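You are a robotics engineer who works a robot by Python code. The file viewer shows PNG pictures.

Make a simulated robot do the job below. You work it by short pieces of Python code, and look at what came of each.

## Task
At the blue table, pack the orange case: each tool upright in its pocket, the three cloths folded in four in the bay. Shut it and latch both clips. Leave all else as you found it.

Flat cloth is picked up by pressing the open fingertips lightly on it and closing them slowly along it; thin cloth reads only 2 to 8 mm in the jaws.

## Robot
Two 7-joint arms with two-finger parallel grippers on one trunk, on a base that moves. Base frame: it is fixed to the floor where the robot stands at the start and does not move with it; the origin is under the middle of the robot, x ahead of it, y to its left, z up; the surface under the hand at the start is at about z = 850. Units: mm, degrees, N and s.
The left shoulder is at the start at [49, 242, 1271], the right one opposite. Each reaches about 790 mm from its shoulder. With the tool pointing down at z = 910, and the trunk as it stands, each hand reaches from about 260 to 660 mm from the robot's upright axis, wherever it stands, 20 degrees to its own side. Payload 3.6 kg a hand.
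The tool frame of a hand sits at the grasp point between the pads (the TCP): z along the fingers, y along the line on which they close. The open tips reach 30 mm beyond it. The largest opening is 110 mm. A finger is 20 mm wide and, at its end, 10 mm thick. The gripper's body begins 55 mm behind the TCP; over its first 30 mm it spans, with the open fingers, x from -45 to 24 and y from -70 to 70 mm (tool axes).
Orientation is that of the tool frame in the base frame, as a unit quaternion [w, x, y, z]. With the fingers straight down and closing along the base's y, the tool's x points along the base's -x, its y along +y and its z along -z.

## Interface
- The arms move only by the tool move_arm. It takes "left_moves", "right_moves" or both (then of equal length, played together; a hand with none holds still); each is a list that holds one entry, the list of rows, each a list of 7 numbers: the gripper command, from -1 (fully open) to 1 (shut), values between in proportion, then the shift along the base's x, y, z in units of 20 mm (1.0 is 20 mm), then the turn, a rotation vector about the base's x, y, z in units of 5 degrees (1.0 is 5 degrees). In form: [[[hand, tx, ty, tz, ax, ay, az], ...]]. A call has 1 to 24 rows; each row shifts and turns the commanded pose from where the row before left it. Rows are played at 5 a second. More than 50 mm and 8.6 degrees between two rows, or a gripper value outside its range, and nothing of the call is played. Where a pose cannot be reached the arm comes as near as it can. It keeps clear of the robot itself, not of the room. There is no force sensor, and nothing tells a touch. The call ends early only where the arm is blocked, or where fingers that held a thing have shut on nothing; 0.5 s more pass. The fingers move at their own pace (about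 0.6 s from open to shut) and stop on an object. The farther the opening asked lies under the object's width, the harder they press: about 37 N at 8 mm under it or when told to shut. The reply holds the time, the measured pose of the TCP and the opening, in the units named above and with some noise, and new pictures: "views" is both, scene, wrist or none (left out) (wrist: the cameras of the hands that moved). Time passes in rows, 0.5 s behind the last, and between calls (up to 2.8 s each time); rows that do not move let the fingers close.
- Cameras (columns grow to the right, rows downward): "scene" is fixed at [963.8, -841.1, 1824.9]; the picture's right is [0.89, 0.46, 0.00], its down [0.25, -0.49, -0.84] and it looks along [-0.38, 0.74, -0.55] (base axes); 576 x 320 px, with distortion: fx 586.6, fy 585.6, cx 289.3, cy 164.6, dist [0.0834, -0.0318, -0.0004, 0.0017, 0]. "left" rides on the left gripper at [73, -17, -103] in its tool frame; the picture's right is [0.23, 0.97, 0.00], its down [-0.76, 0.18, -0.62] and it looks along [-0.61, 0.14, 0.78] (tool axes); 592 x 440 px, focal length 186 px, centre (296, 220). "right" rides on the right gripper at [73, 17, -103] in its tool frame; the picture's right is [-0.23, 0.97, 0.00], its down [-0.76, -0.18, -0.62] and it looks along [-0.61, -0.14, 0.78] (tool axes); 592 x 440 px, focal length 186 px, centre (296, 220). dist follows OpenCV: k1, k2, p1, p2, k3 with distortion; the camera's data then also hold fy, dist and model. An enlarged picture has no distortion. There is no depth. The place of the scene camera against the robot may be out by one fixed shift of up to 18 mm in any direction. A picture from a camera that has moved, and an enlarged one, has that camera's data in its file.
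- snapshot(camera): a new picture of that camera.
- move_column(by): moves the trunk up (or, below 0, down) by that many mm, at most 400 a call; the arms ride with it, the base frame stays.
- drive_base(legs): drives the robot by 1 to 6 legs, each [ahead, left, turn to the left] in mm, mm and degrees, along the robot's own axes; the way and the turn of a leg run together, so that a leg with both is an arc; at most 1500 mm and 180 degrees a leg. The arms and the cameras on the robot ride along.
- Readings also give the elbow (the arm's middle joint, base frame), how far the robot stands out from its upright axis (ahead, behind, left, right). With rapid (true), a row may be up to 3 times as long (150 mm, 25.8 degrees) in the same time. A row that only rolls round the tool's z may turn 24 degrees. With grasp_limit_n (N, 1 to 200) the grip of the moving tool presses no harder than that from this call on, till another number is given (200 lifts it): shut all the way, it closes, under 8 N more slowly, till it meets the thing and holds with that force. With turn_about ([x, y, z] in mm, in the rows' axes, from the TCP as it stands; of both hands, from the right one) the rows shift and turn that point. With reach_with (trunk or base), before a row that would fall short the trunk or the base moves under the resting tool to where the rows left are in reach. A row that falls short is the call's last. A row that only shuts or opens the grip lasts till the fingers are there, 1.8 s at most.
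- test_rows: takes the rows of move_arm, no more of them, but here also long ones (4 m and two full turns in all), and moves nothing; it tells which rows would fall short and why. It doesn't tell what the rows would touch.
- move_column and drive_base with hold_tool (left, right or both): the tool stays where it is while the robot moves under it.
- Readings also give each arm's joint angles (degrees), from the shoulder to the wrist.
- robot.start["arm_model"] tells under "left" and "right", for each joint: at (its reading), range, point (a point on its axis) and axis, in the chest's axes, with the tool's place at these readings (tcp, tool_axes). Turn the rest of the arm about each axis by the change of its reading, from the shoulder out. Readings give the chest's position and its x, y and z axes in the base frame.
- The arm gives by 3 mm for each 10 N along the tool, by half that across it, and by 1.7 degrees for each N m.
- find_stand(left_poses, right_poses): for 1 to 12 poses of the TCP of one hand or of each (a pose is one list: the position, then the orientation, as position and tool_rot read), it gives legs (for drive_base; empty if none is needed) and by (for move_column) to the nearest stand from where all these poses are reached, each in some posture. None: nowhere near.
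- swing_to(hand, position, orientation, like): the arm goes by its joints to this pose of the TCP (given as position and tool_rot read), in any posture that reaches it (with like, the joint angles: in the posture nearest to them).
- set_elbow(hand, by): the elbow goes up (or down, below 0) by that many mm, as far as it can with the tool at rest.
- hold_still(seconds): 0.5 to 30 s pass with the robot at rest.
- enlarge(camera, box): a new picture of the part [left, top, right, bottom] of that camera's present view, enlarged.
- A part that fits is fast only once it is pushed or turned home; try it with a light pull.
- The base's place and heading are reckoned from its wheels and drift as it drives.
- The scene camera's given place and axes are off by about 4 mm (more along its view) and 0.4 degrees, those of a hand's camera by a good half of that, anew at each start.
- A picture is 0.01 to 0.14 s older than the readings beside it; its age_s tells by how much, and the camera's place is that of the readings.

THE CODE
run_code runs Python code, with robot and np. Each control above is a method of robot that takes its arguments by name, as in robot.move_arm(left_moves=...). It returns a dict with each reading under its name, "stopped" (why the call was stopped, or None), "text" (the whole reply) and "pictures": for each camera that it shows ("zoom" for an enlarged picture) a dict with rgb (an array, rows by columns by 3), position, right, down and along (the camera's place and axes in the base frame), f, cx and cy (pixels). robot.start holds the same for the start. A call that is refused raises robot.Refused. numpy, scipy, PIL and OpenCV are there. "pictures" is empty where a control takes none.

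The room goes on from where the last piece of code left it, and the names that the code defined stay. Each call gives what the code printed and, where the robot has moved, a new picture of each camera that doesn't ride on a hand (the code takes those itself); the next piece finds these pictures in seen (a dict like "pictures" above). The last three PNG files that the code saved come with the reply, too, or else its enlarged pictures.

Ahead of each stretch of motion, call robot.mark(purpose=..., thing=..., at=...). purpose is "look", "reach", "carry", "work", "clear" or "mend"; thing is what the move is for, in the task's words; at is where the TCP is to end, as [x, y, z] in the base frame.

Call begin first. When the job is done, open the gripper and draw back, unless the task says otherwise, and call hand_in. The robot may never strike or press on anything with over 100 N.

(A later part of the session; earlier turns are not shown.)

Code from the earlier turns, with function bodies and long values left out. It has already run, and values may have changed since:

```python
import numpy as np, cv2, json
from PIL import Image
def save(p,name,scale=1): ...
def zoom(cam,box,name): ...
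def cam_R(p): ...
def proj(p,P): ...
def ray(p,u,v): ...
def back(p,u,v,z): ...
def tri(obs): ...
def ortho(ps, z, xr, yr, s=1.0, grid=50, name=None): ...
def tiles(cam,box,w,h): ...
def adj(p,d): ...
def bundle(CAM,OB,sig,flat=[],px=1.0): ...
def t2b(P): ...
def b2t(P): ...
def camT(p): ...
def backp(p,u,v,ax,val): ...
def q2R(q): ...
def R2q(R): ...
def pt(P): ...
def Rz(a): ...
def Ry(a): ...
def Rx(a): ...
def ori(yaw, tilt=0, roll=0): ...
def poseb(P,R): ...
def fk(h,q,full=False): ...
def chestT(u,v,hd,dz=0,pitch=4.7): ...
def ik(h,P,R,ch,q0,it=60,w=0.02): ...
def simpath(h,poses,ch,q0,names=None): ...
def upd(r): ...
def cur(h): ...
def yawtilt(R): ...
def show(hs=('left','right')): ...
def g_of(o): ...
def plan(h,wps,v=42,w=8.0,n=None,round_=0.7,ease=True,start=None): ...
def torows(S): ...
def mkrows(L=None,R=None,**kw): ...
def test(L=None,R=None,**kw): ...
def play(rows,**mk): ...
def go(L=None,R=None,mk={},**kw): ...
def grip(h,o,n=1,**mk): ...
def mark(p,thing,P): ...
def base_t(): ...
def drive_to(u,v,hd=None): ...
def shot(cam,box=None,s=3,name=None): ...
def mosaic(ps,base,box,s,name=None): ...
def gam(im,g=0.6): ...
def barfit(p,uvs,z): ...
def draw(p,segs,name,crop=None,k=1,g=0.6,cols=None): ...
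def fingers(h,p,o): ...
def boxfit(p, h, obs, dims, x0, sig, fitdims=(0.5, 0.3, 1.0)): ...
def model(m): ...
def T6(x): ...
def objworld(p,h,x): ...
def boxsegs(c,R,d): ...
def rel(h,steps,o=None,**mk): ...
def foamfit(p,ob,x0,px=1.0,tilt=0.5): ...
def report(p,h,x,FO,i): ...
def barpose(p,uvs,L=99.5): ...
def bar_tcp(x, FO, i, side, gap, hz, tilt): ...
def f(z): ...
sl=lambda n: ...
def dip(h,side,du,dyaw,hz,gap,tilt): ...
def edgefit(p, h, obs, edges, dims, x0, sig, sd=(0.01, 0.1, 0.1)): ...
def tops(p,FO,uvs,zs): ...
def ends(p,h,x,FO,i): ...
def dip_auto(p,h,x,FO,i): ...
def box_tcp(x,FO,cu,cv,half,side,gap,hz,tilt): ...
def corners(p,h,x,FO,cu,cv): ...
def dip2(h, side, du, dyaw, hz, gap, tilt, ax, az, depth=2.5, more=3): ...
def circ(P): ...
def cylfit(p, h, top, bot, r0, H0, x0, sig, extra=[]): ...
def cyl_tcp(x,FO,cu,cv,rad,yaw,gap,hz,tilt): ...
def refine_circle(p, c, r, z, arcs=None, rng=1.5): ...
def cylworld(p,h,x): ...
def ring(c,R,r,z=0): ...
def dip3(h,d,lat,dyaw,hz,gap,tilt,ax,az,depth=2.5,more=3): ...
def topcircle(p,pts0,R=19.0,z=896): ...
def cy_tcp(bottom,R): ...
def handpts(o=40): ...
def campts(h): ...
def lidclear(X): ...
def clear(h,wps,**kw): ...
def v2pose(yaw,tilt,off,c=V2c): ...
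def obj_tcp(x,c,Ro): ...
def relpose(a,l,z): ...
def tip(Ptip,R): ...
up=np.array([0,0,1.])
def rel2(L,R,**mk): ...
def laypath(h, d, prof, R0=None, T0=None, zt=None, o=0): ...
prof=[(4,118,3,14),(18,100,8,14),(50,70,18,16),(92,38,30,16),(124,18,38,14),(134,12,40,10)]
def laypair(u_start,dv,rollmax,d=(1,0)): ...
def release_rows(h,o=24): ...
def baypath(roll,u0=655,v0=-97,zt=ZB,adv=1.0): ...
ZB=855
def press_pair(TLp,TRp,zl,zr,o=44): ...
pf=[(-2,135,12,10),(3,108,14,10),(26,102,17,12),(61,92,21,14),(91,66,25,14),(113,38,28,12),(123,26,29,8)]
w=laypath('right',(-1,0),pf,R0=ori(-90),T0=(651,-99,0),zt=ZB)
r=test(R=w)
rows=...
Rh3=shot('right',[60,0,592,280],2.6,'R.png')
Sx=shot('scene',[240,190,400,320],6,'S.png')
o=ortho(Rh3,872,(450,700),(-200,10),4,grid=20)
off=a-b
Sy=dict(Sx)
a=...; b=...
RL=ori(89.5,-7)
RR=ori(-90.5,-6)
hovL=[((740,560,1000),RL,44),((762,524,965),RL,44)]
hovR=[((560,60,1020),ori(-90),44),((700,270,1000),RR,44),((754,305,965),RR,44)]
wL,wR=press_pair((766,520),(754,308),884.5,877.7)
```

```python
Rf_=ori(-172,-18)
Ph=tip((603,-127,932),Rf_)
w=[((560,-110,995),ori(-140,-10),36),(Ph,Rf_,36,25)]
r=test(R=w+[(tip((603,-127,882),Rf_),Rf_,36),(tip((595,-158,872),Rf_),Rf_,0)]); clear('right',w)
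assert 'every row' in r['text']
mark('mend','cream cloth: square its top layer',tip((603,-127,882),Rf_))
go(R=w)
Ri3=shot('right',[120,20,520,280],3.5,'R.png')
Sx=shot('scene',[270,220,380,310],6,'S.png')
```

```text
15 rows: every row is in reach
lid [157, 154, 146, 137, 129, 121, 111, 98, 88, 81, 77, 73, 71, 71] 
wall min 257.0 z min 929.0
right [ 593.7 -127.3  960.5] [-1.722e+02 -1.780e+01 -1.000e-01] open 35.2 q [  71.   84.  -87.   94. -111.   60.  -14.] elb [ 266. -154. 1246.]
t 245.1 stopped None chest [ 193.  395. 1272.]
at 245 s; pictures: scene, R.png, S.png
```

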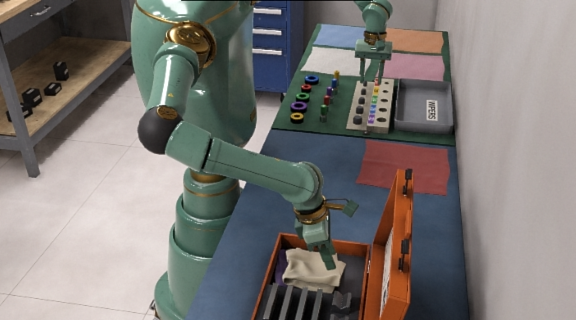

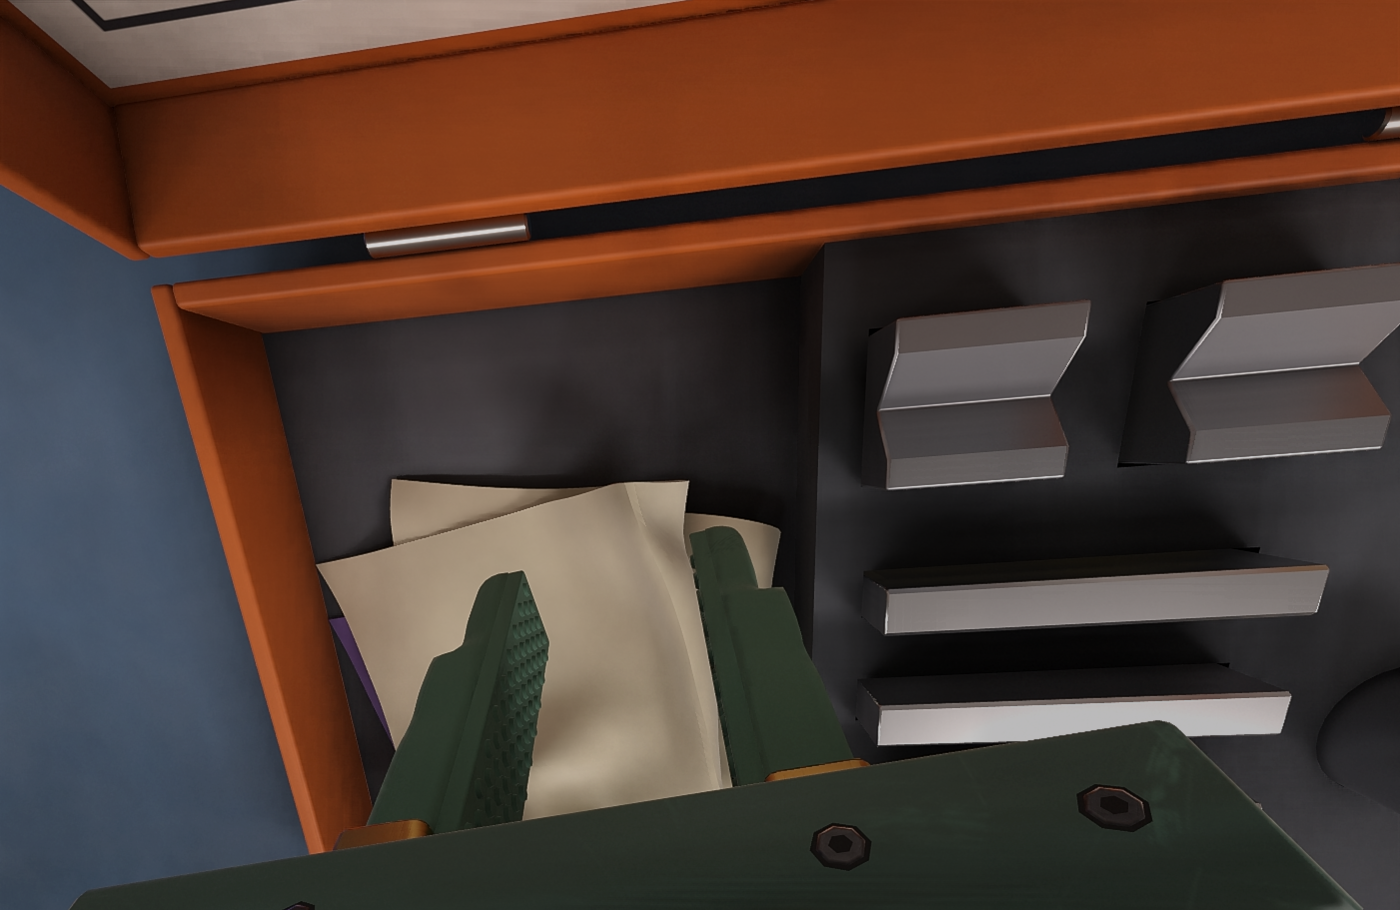

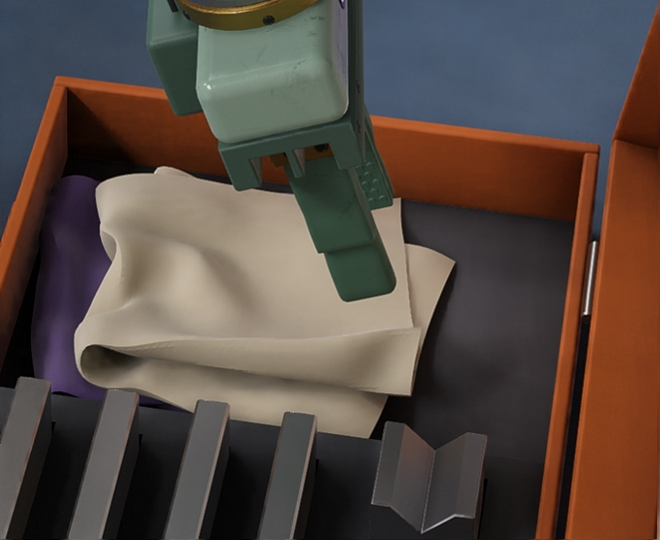

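```python
a=back(Ri3,151,287,898); b=back(Sx,599,145,898); off=a-b; print(a,off)
Sy=dict(Sx); Sy['position']=Sx['position']+off
for nm,a,b in [('top corner',(316,564),(400,198)),('2nd corner',(392,479),(457,261)),('fin apex',(627,482),(421,327)),('fin foot',(689,481),(412,395)),('lower half crease',(781,530),(374,437))]:
    X_,e=tri([(Ri3,*a),(Sy,*b)]); print(nm,X_.round(0),np.round(e,1))
for nm,a,b in [('fin apex',(627,482),(886,441)),('top corner',(316,564),(818,141)),('2nd',(392,479),(878,225)),('fin apex2',(627,482),(880,420))]:
    X_,e=tri([(Ri3,*a),(Rh3,*b)]); print(nm,X_.round(0),np.round(e,1))
print('foam wall',back(Ri3,825,245,892),back(Ri3,815,600,892))
Sz=shot('scene',[315,250,360,300],6); Image.fromarray(cv2.resize(Sz['rgb'],None,fx=3,fy=3,interpolation=cv2.INTER_CUBIC)).save('S.png')
Rz_=shot('right',[220,140,360,250],6,'R.png')
```

```text
[682.9492786  -12.02572681 898.        ] [ 1.13128748e+00 -5.92882562e+00  1.13686838e-13]
top corner [606. -17. 861.] [0.2 0.2]
2nd corner [633. -51. 862.] [0.5 0.5]
fin apex [ 627. -129.  901.] [0.1 0.1]
fin foot [ 626. -146.  883.] [0.9 0.9]
lower half crease [ 613. -172.  885.] [3.2 3.2]
fin apex [ 627. -128.  894.] [1.4 1.4]
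top corner [607. -12. 855.] [1.8 1.8]
2nd [633. -46. 855.] [1.8 1.8]
fin apex2 [ 629. -125.  881.] [4. 4.]
foam wall [ 676.80526211 -180.78350162  892.        ] [ 589.80114905 -180.70451252  892.        ]
at 245 s; pictures: S.png, R.png
```

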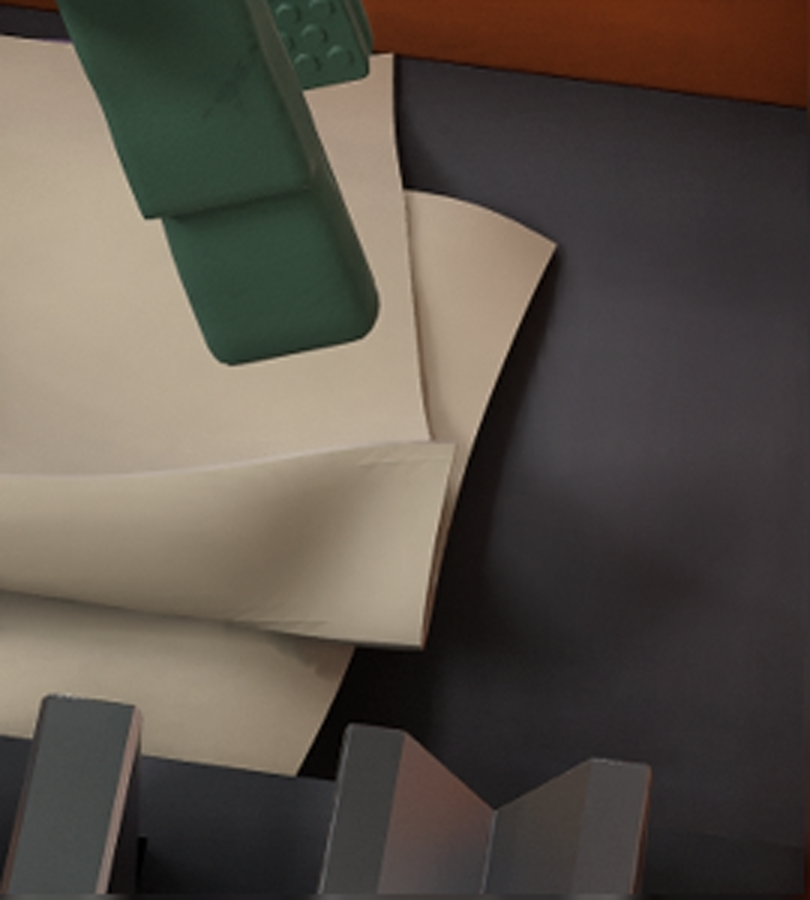

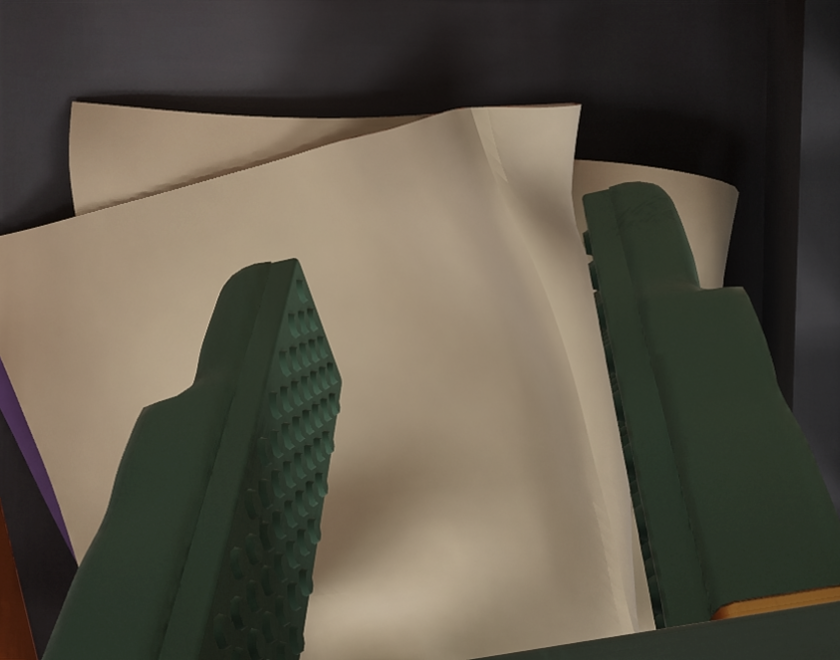

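```python
show()
print(prof)
```

```text
left [ 639.6  640.1 1039.3] [89.9 -6.9  0.2] open 44.0 q [ 111.   48. -121.  101.  -98.   77.  -65.] elb [ 439.  850. 1322.]
right [ 593.7 -127.3  960.5] [-1.722e+02 -1.780e+01 -1.000e-01] open 35.2 q [  71.   84.  -87.   94. -111.   60.  -14.] elb [ 266. -154. 1246.]
t 245.1 stopped None chest [ 193.  395. 1272.]
[(4, 118, 3, 14), (18, 100, 8, 14), (50, 70, 18, 16), (92, 38, 30, 16), (124, 18, 38, 14), (134, 12, 40, 10)]
at 245 s; pictures: none, as the robot has not moved
```

```python
pr=shot('right',[140,120,460,400],3,'a.png')
ps=shot('scene',[200,120,440,300],4,'b.png')
for P in [(627,-129,901),(626,-146,883),(605,-134,898),(502,-150,899),(606,-17,861),(633,-51,862)]:
    print(P,proj(pr,np.array(P,float))[0].round())
```

```text
(627, -129, 901) [476. 112.]
(626, -146, 883) [530. 109.]
(605, -134, 898) [497. 182.]
(502, -150, 899) [555. 448.]
(606, -17, 861) [211. 185.]
(633, -51, 862) [277. 108.]
at 245 s; pictures: a.png, b.png
```

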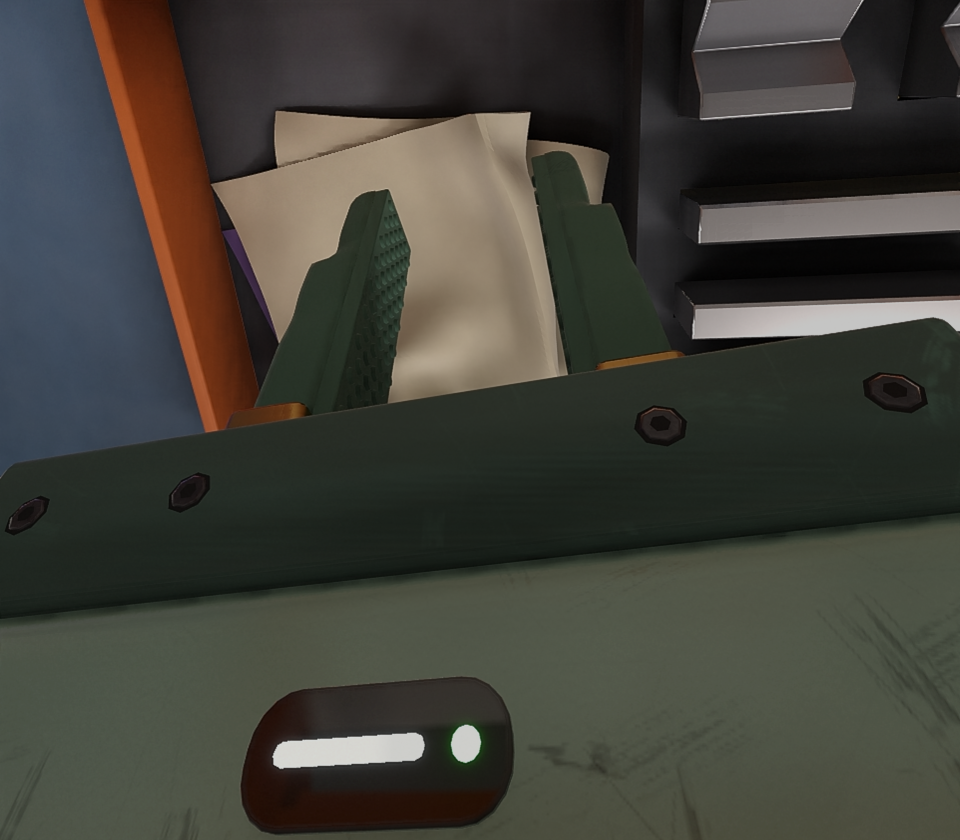

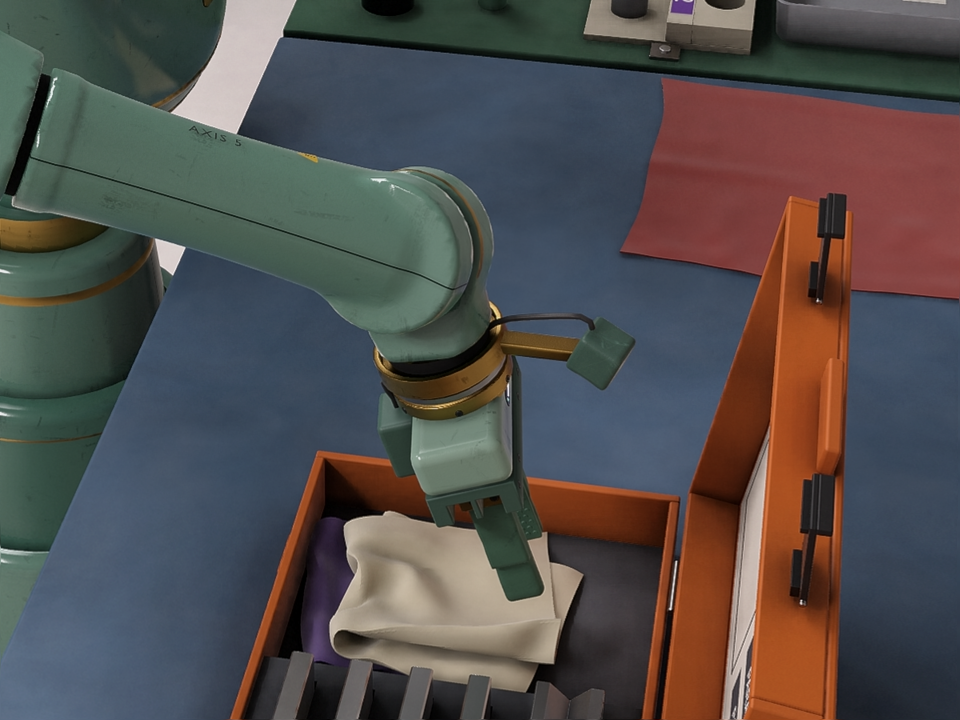

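```python
Pg=tip((606,-134,882),Rf_)
mark('mend','cream cloth: square the top layer',Pg)
w=[(Pg+up*20,Rf_,36,18),(Pg,Rf_,36,8)]
clear('right',w)
r=go(R=w)
pr=shot('right',[200,120,400,280],4,'a.png')
ps=shot('scene',[260,200,380,300],6,'b.png')
```

```text
lid [71, 70, 67, 64, 62, 61, 60, 59] 
wall min 254.0 z min 879.0
right [ 596.6 -135.8  910.8] [-1.72e+02 -1.78e+01 -1.00e-01] open 35.2 q [  72.   79.  -97.   87. -106.   50.  -14.] elb [ 286. -149. 1233.]
t 247.1 stopped None chest [ 193.  395. 1271.]
at 247 s; pictures: scene, a.png, b.png
```

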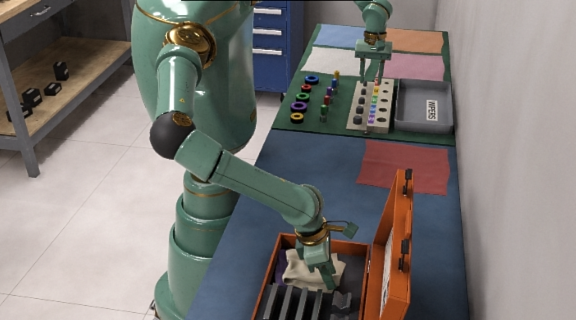

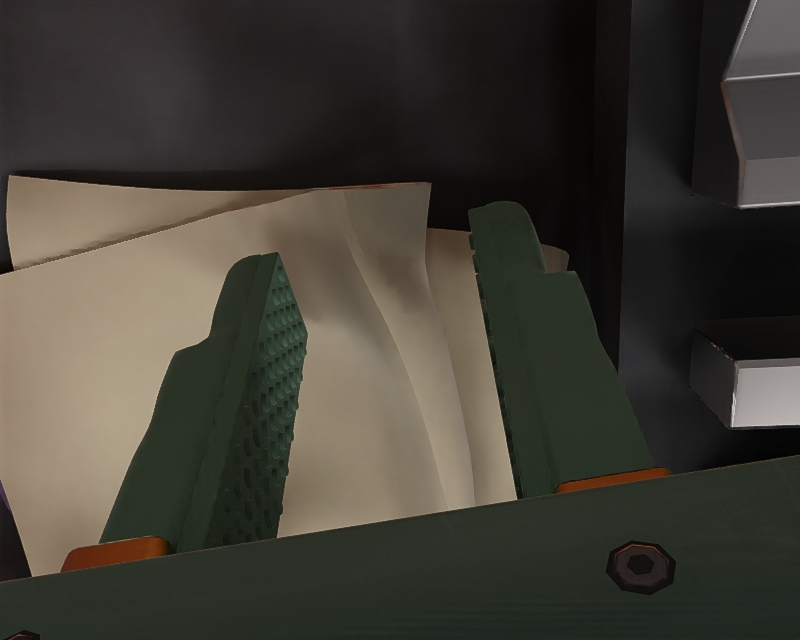

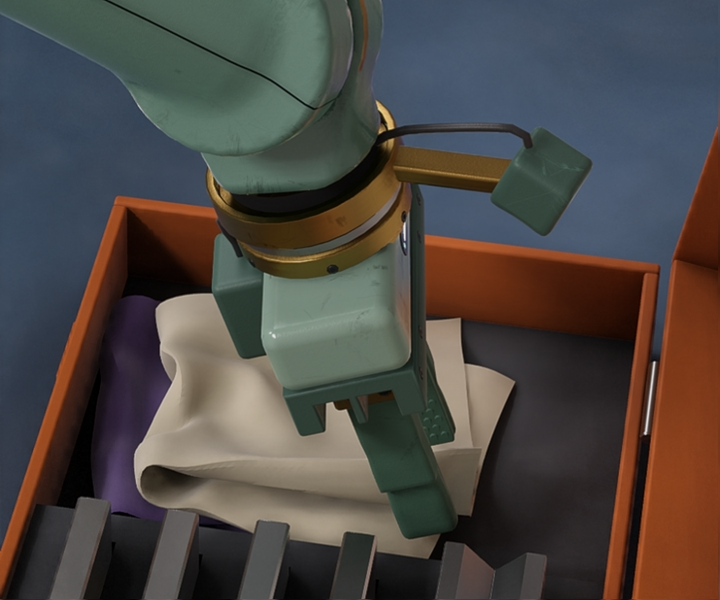

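```python
r=rel('right',[(0,0,0,0,0,0,26),(0,0,0,0,0,0,16),(0,0,0,0,0,0,0),(0,0,0,0,0,0,0)])
pr=shot('right',[180,120,400,290],4,'a.png')
ps=shot('scene',[260,200,380,300],6,'b.png')
```

```text
right [ 596.5 -136.   911.3] [-1.72e+02 -1.83e+01 -1.00e-01] open 2.4 q [  72.   80.  -97.   87. -106.   50.  -14.] elb [ 285. -149. 1234.]
t 248.9 stopped None chest [ 193.  395. 1271.]
at 249 s; pictures: scene, a.png, b.png
```

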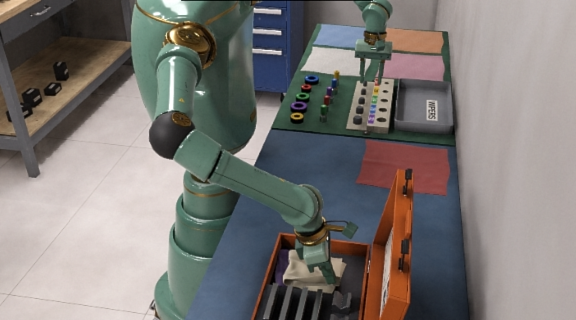

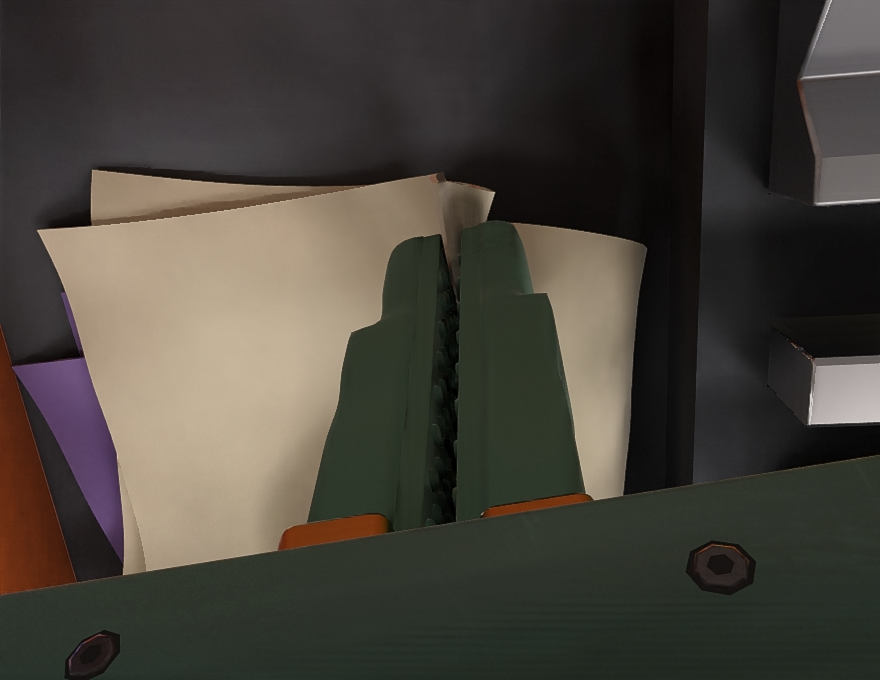

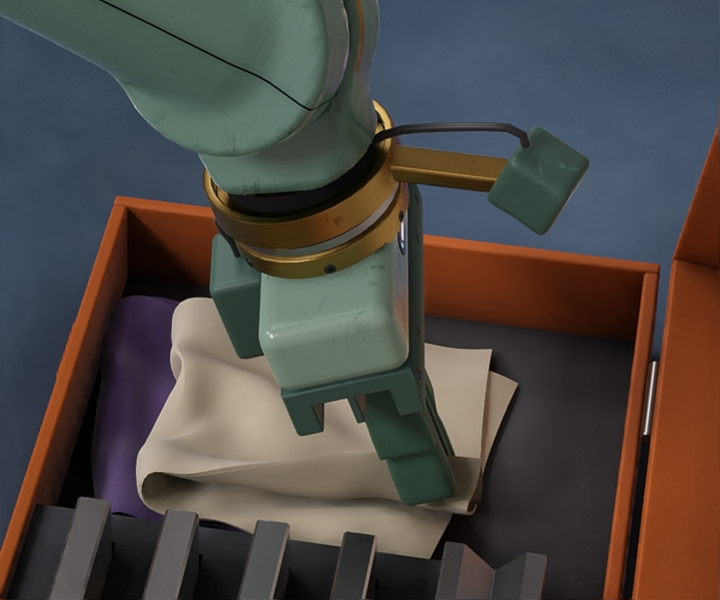

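```python
for n,(a,b),(c,d) in [('top',(38,230),(491,349)),('2nd',(92,170),(518,381)),('crease top',(495,191),(475,513)),('lowcrease',(647,245),(433,557))]:
    print(n,tri([(pr,a,b),(ps,c,d)]), back(pr,a,b,862).round())
print(back(pr,12,365,860).round())
```

```text
top (array([621.45303718, -42.8875426 , 875.79331208]), [0.6331664561379892, 0.6331664561381769]) [621. -34. 862.]
2nd (array([633.30776817, -57.8806864 , 874.9390858 ]), [0.06594486122252417, 0.06594486122247122]) [633. -50. 862.]
crease top (array([ 625.1924112 , -142.69598244,  886.29307242]), [1.4850289515319002, 1.4850289515317294]) [ 622. -142.  862.]
lowcrease (array([ 613.47789761, -170.64990332,  889.69932891]), [1.3790850017946916, 1.3790850017946519]) [ 607. -175.  862.]
[588. -15. 860.]
at 249 s; pictures: none, as the robot has not moved
```

```python
r=rel('right',[(-1,-5,1,0,0,0,0),(-2,-7,0,0,0,0,0),(-1,-6,-1,0,0,0,0),(0,-2,-1,0,0,0,0)])
pr=shot('right',[150,120,400,290],4,'a.png')
ps=shot('scene',[260,200,380,300],6,'b.png')
```

```text
right [ 592.3 -156.1  910.1] [-1.72e+02 -1.81e+01 -1.00e-01] open 2.4 q [  71.   80.  -96.   83. -101.   49.  -19.] elb [ 282. -150. 1234.]
t 250.0 stopped None chest [ 193.  395. 1271.]
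at 250 s; pictures: scene, a.png, b.png
```

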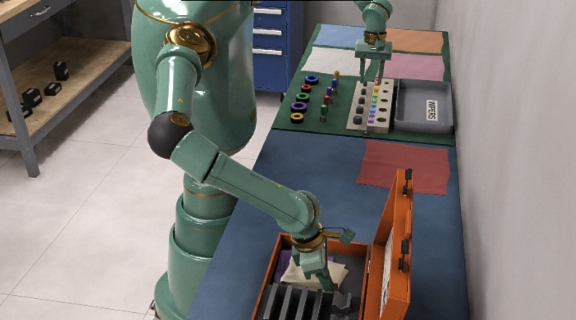

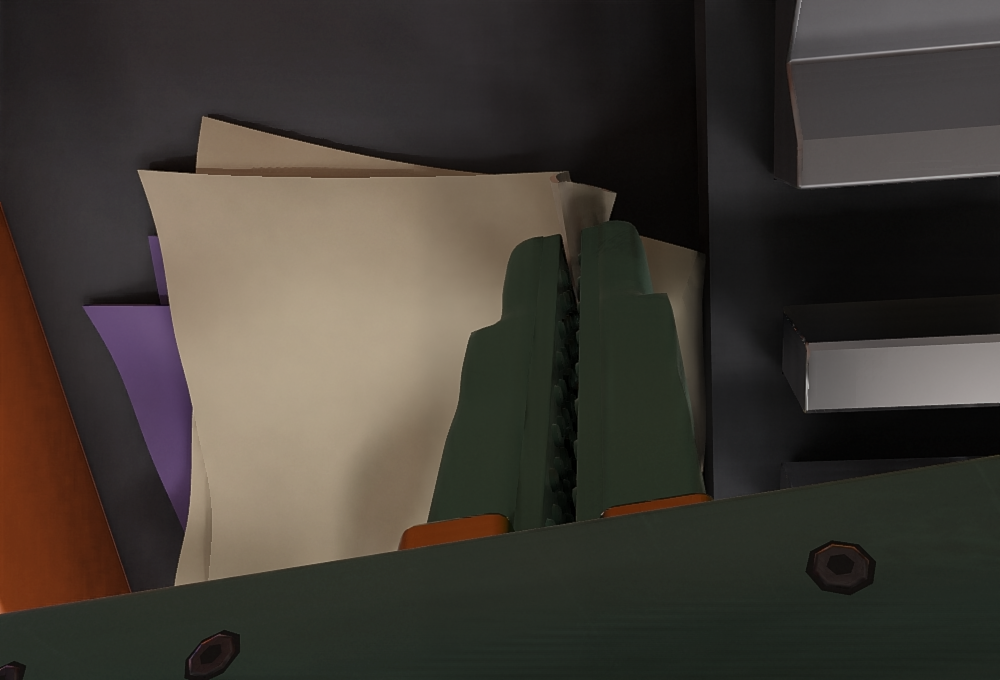

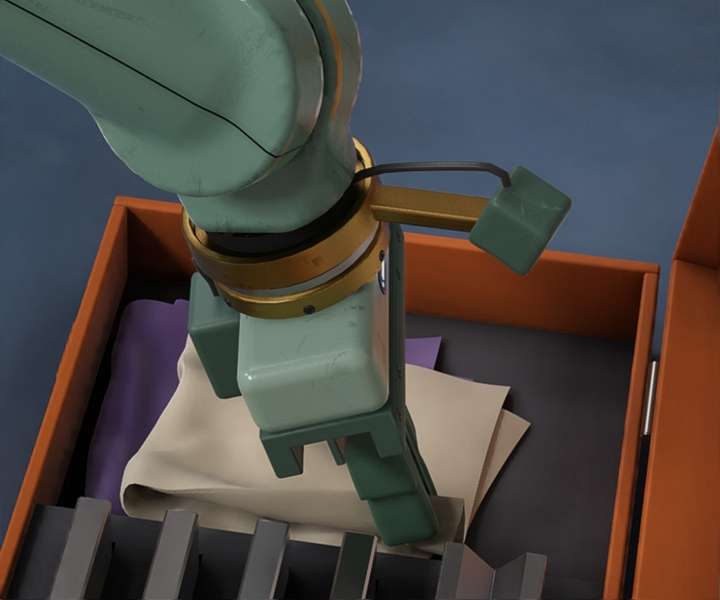

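```python
mark('clear','cream cloth',(575,-130,1000))
r=rel('right',[(0,0,0,0,0,0,15),(0,1,1,0,0,0,17),(-1,1,4,0,0,0,17),(-3,1,10,0,0,0,17),(-5,2,16,0,0,0,17),(-5,8,25,0,0,3,26),(-5,14,30,0,0,6,36)])
pr=shot('right',[150,120,400,290],4,'a.png')
ps=shot('scene',[260,200,380,300],6,'b.png')
```

```text
right [ 573.2 -129.   995.9] [-163.   -18.3    0. ] open 35.6 q [  78.   89.  -90.   98. -107.   65.  -27.] elb [ 238. -158. 1260.]
t 252.3 stopped None chest [ 194.  395. 1271.]
at 252 s; pictures: scene, a.png, b.png
```

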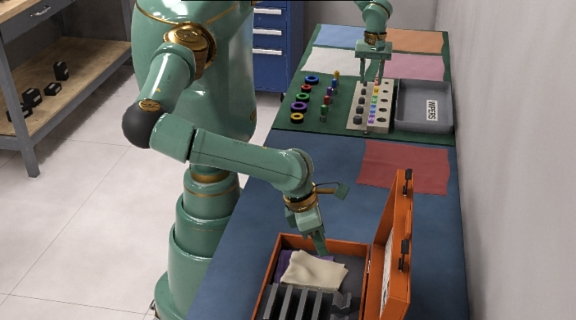

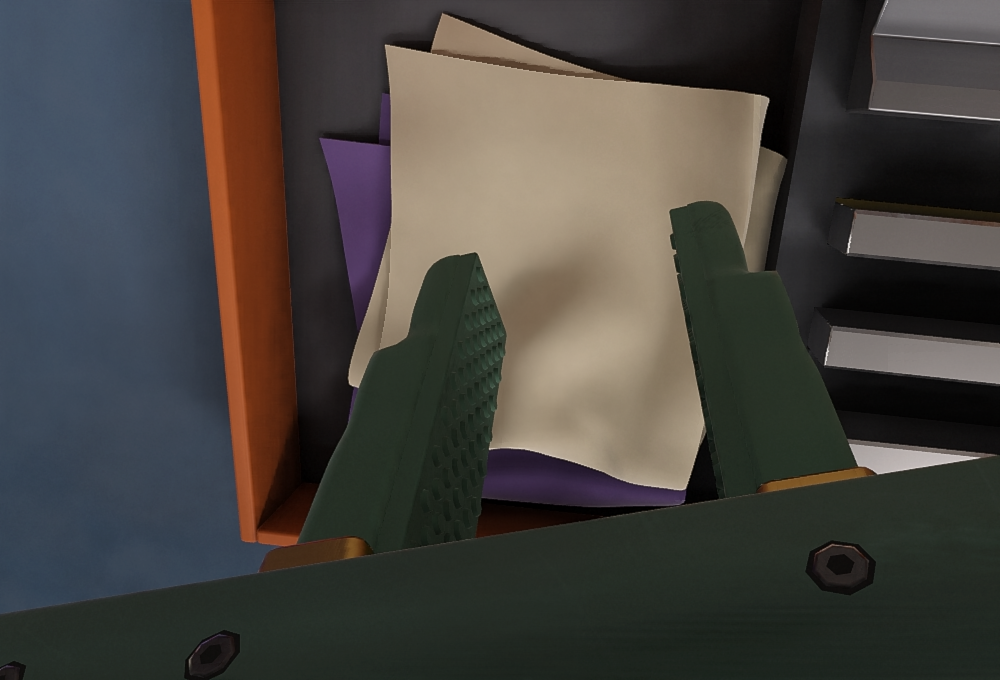

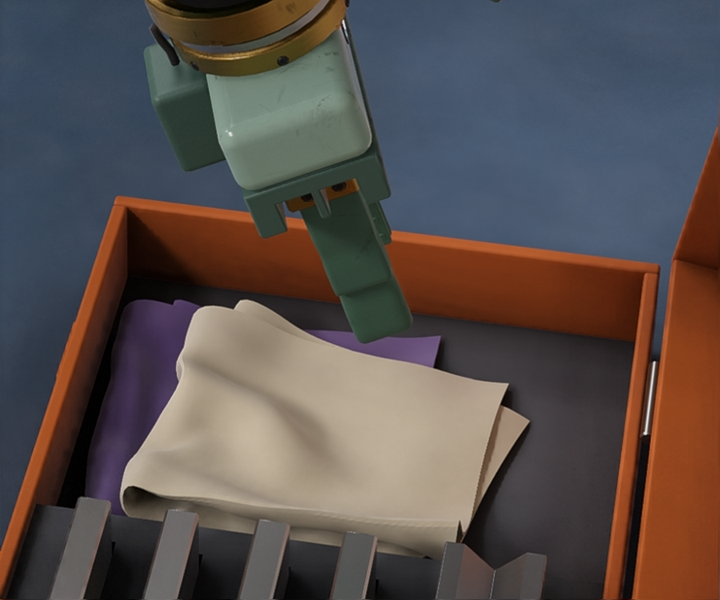

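```python
for n,(a,b),(c,d) in [('top',(386,45),(508,383)),('2nd',(443,14),(529,421)),('crease top',(768,97),(459,522)),('lowcrease',(786,157),(430,556)),('loop',(688,488),(124,487)),('purple',(320,138),(441,337)),('front left',(349,384),(243,301))]:
    X,e=tri([(pr,a,b),(ps,c,d)]); print(n,X.round(),np.round(e,1))
ps2=shot('scene',[340,125,470,210],6,'b.png')
pl=shot('left',None,2,'a.png')
o1=ortho(ps2,853,(590,920),(250,590),2,50); o2=ortho(pl,853,(590,920),(250,590),2,50)
Image.fromarray(np.hstack([o1,o2])).save('c.png')
```

```text
top [629. -56. 871.] [0. 0.]
2nd [639. -73. 869.] [0.1 0.1]
crease top [ 623. -168.  905.] [0.6 0.6]
lowcrease [ 611. -176.  896.] [3.4 3.4]
loop [ 500. -163.  894.] [0.9 0.9]
purple [600. -33. 870.] [0.3 0.3]
front left [523. -46. 886.] [0.4 0.4]
at 252 s; pictures: b.png, a.png, c.png
```

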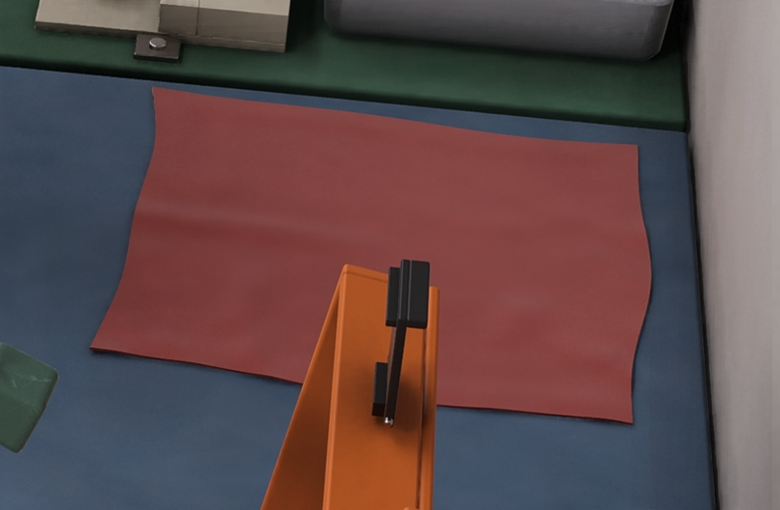

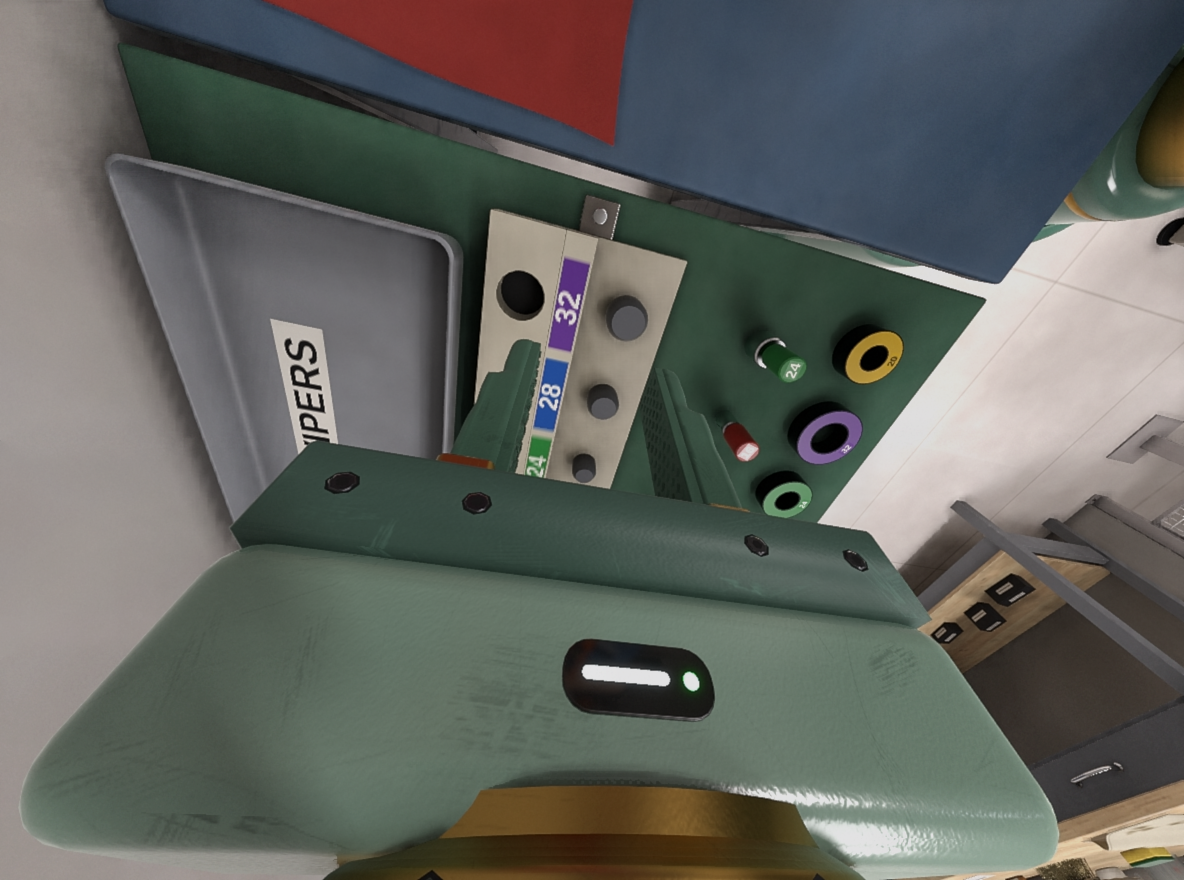

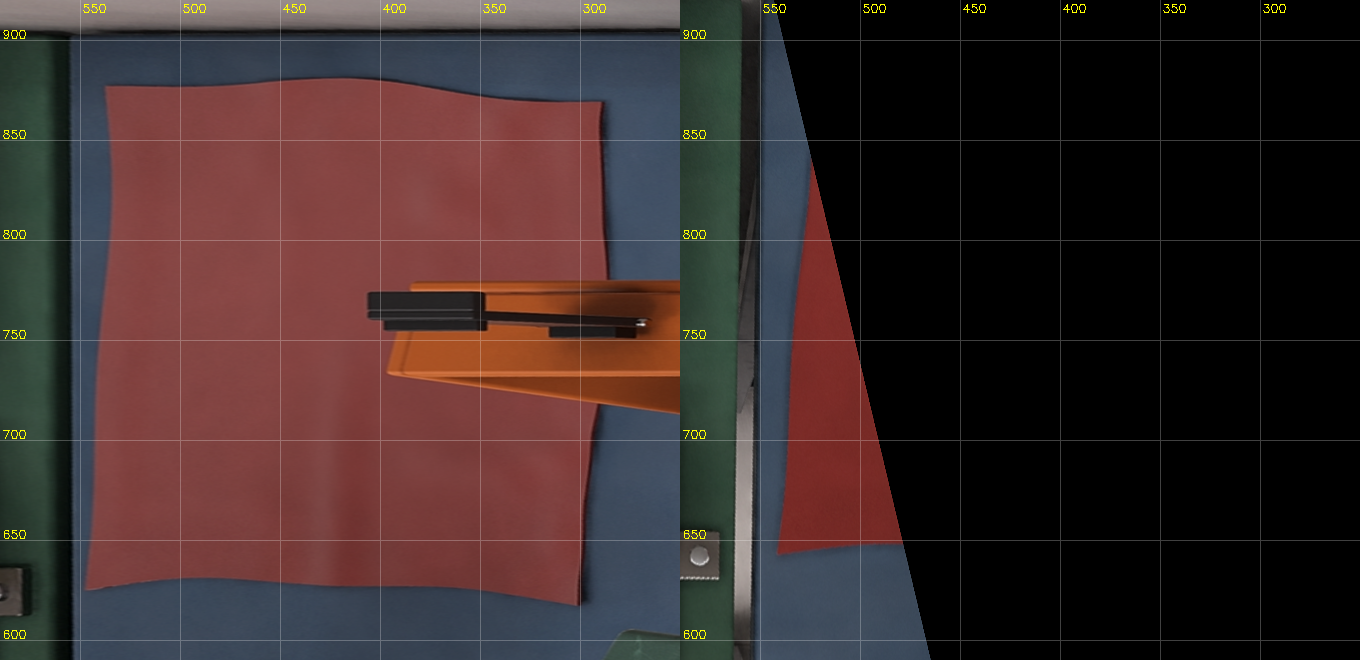

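```python
RL=ori(89.5,-7); RR=ori(-90.5,-6)
hovL=[((740,560,1000),RL,44),((762,524,965),RL,44)]
hovR=[((565,60,1020),ori(-115,-10),44),((700,250,1000),RR,44),((754,305,965),RR,44)]
clear('right',hovR)
r=test(L=hovL,R=hovR); print(r['text'][:300])
if 'every row' in r['text']:
    mark('reach','red cloth',(754,305,965))
    r=go(L=hovL,R=hovR)
    pl=shot('left',[100,0,500,300],3,'a.png'); pr=shot('right',[100,0,500,300],3,'b.png')
    o1=ortho(pl,853,(600,920),(400,590),2.5,50); o2=ortho(pr,853,(600,920),(250,440),2.5,50)
    Image.fromarray(np.hstack([o1,o2])).save('c.png')
```

```text
lid [95, 94, 93, 92, 94, 101, 99, 104, 102, 105, 123, 149, 174, 203, 226, 244, 250] 
wall min 98.0 z min 934.0
16 rows: every row is in reach
every row is in reach
left [761.8 524.7 965. ] [89.5 -7.  -0. ] open 44.0 q [  93.   14. -115.   52.  -91.   77.  -79.] elb [ 524.  684. 1248.]
right [754.2 305.6 965.2] [-90.6  -5.7  -0.1] open 44.4 q [  85.    9.  -95.   48. -115.   90.  -77.] elb [ 517.  130. 1213.]
t 256.0 stopped None chest [ 193.  395. 1271.]
at 256 s; pictures: scene, a.png, b.png, c.png
```

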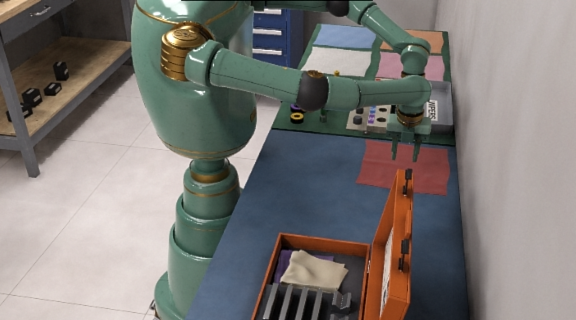

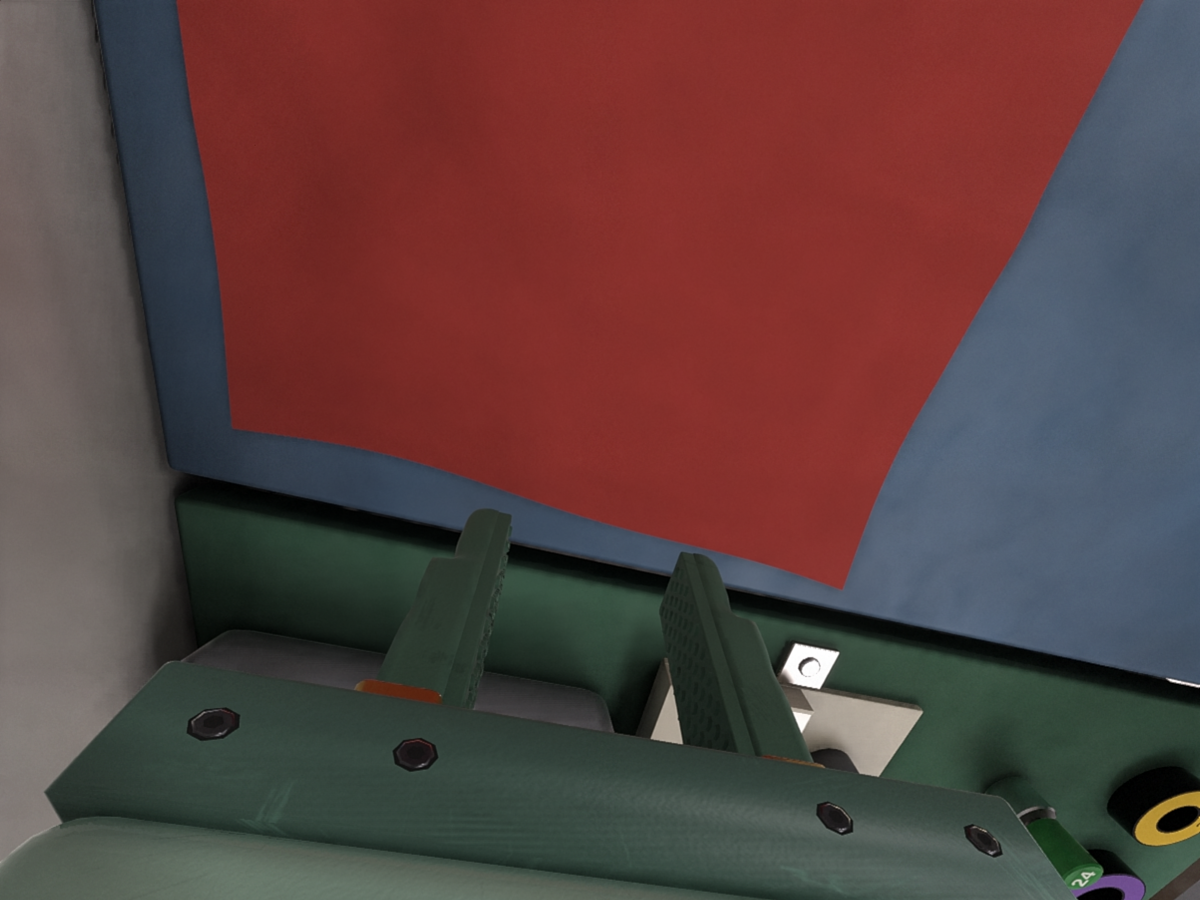

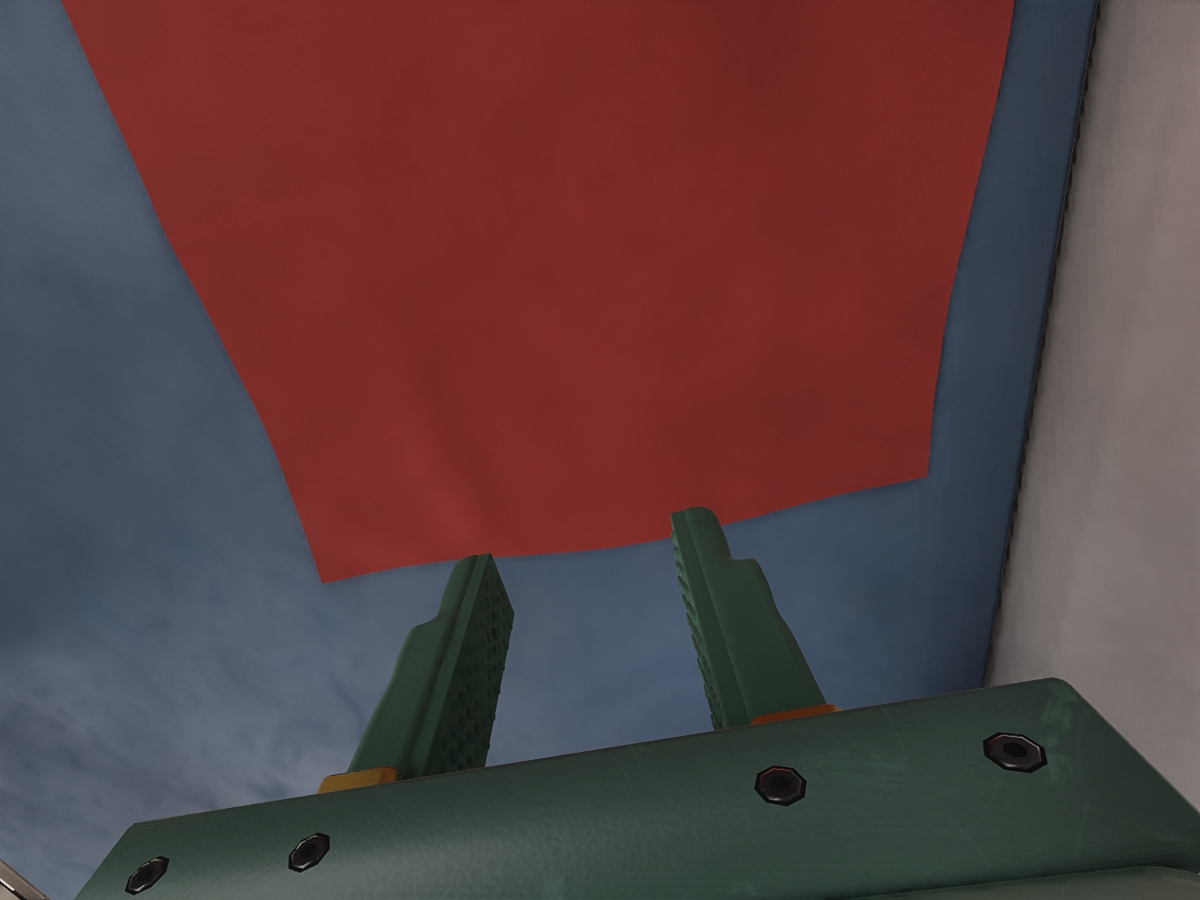

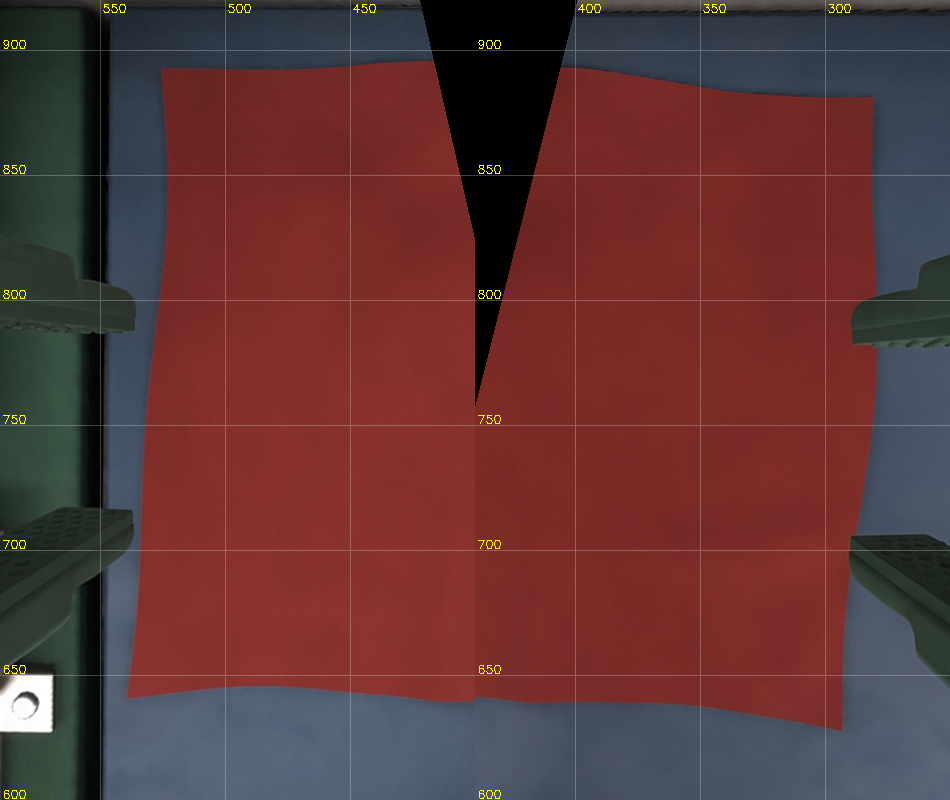

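```python
RL=ori(87,-7); RR=ori(-93,-6)
wL,wR=press_pair((765.8,511.5),(753.3,299.5),884.5,877.7)
r=test(L=wL,R=wR); print(r['text'][:200])
if 'every row' in r['text']:
    mark('reach','red cloth',wR[-1][0])
    r=go(L=wL,R=wR); print(wL[-1][0],wR[-1][0])
    pl=shot('left',[180,100,420,280],3,'a.png'); pr=shot('right',[180,100,420,280],3,'b.png')
```

```text
8 rows: every row is in reach
every row is in reach
left [765.7 514.3 886.8] [87.1 -6.9 -0.1] open 44.0 q [  81.    5. -114.   32.  -89.   74.  -90.] elb [ 517.  633. 1187.]
right [752.8 296.2 880.4] [-92.8  -6.2   0.2] open 44.4 q [  76.    4.  -94.   35. -114.   80.  -80.] elb [ 505.  157. 1165.]
t 258.4 stopped None chest [ 192.  395. 1271.]
[765.99134446 515.15106977 884.5       ] [753.13588209 296.36844368 877.7       ]
at 258 s; pictures: scene, a.png, b.png
```

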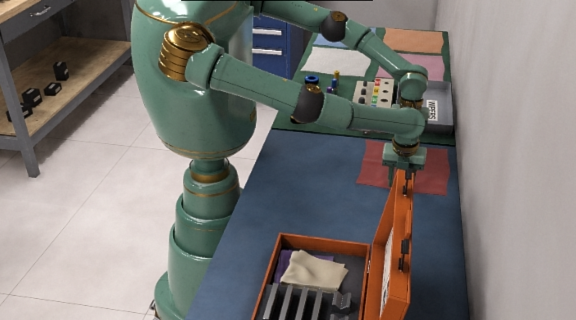

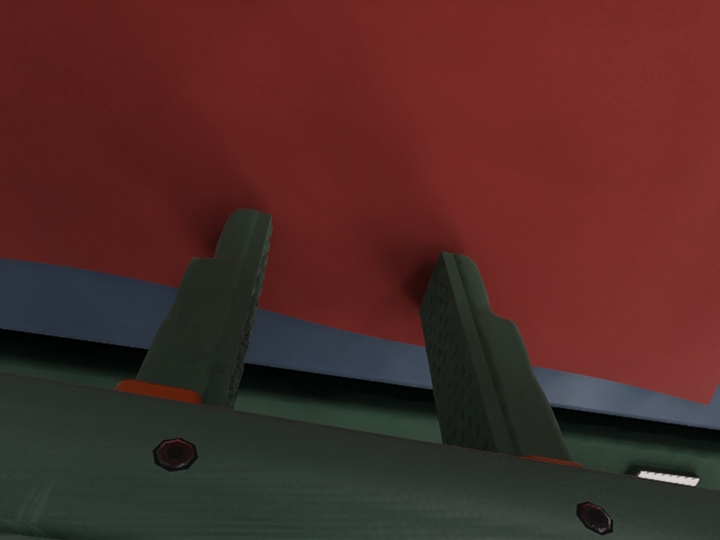

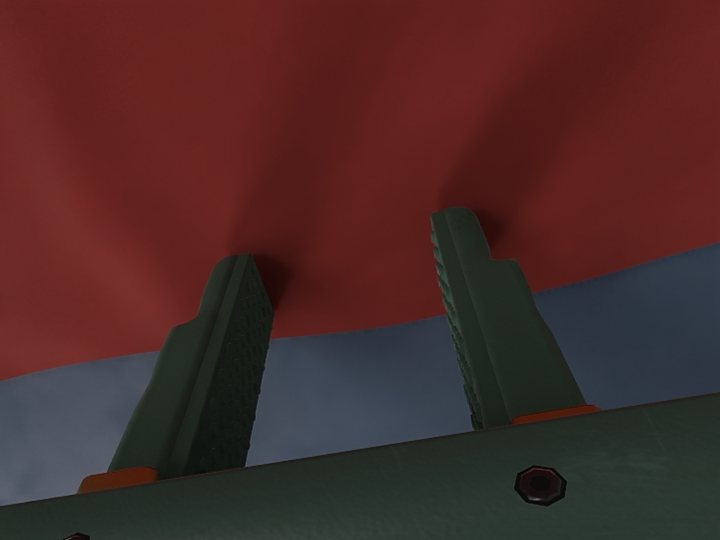

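```python
mark('work','red cloth: pinch the middle line',cur('right')[0])
st=[(0,0,0,0,0,0,o) for o in (39,34,29,24,19,14,0)]
r=rel2(st,st)
pl=shot('left',[120,60,480,300],3,'a.png'); pr=shot('right',[120,60,480,300],3,'b.png')
```

```text
left [766.  514.1 886.8] [87.  -6.8 -0.4] open 2.4 q [  82.    5. -114.   32.  -90.   74.  -89.] elb [ 517.  634. 1187.]
right [752.4 296.4 880.3] [-93.   -6.1   0.5] open 2.4 q [  76.    4.  -94.   36. -115.   80.  -79.] elb [ 506.  155. 1165.]
t 261.5 stopped None chest [ 193.  395. 1271.]
at 262 s; pictures: scene, a.png, b.png
```

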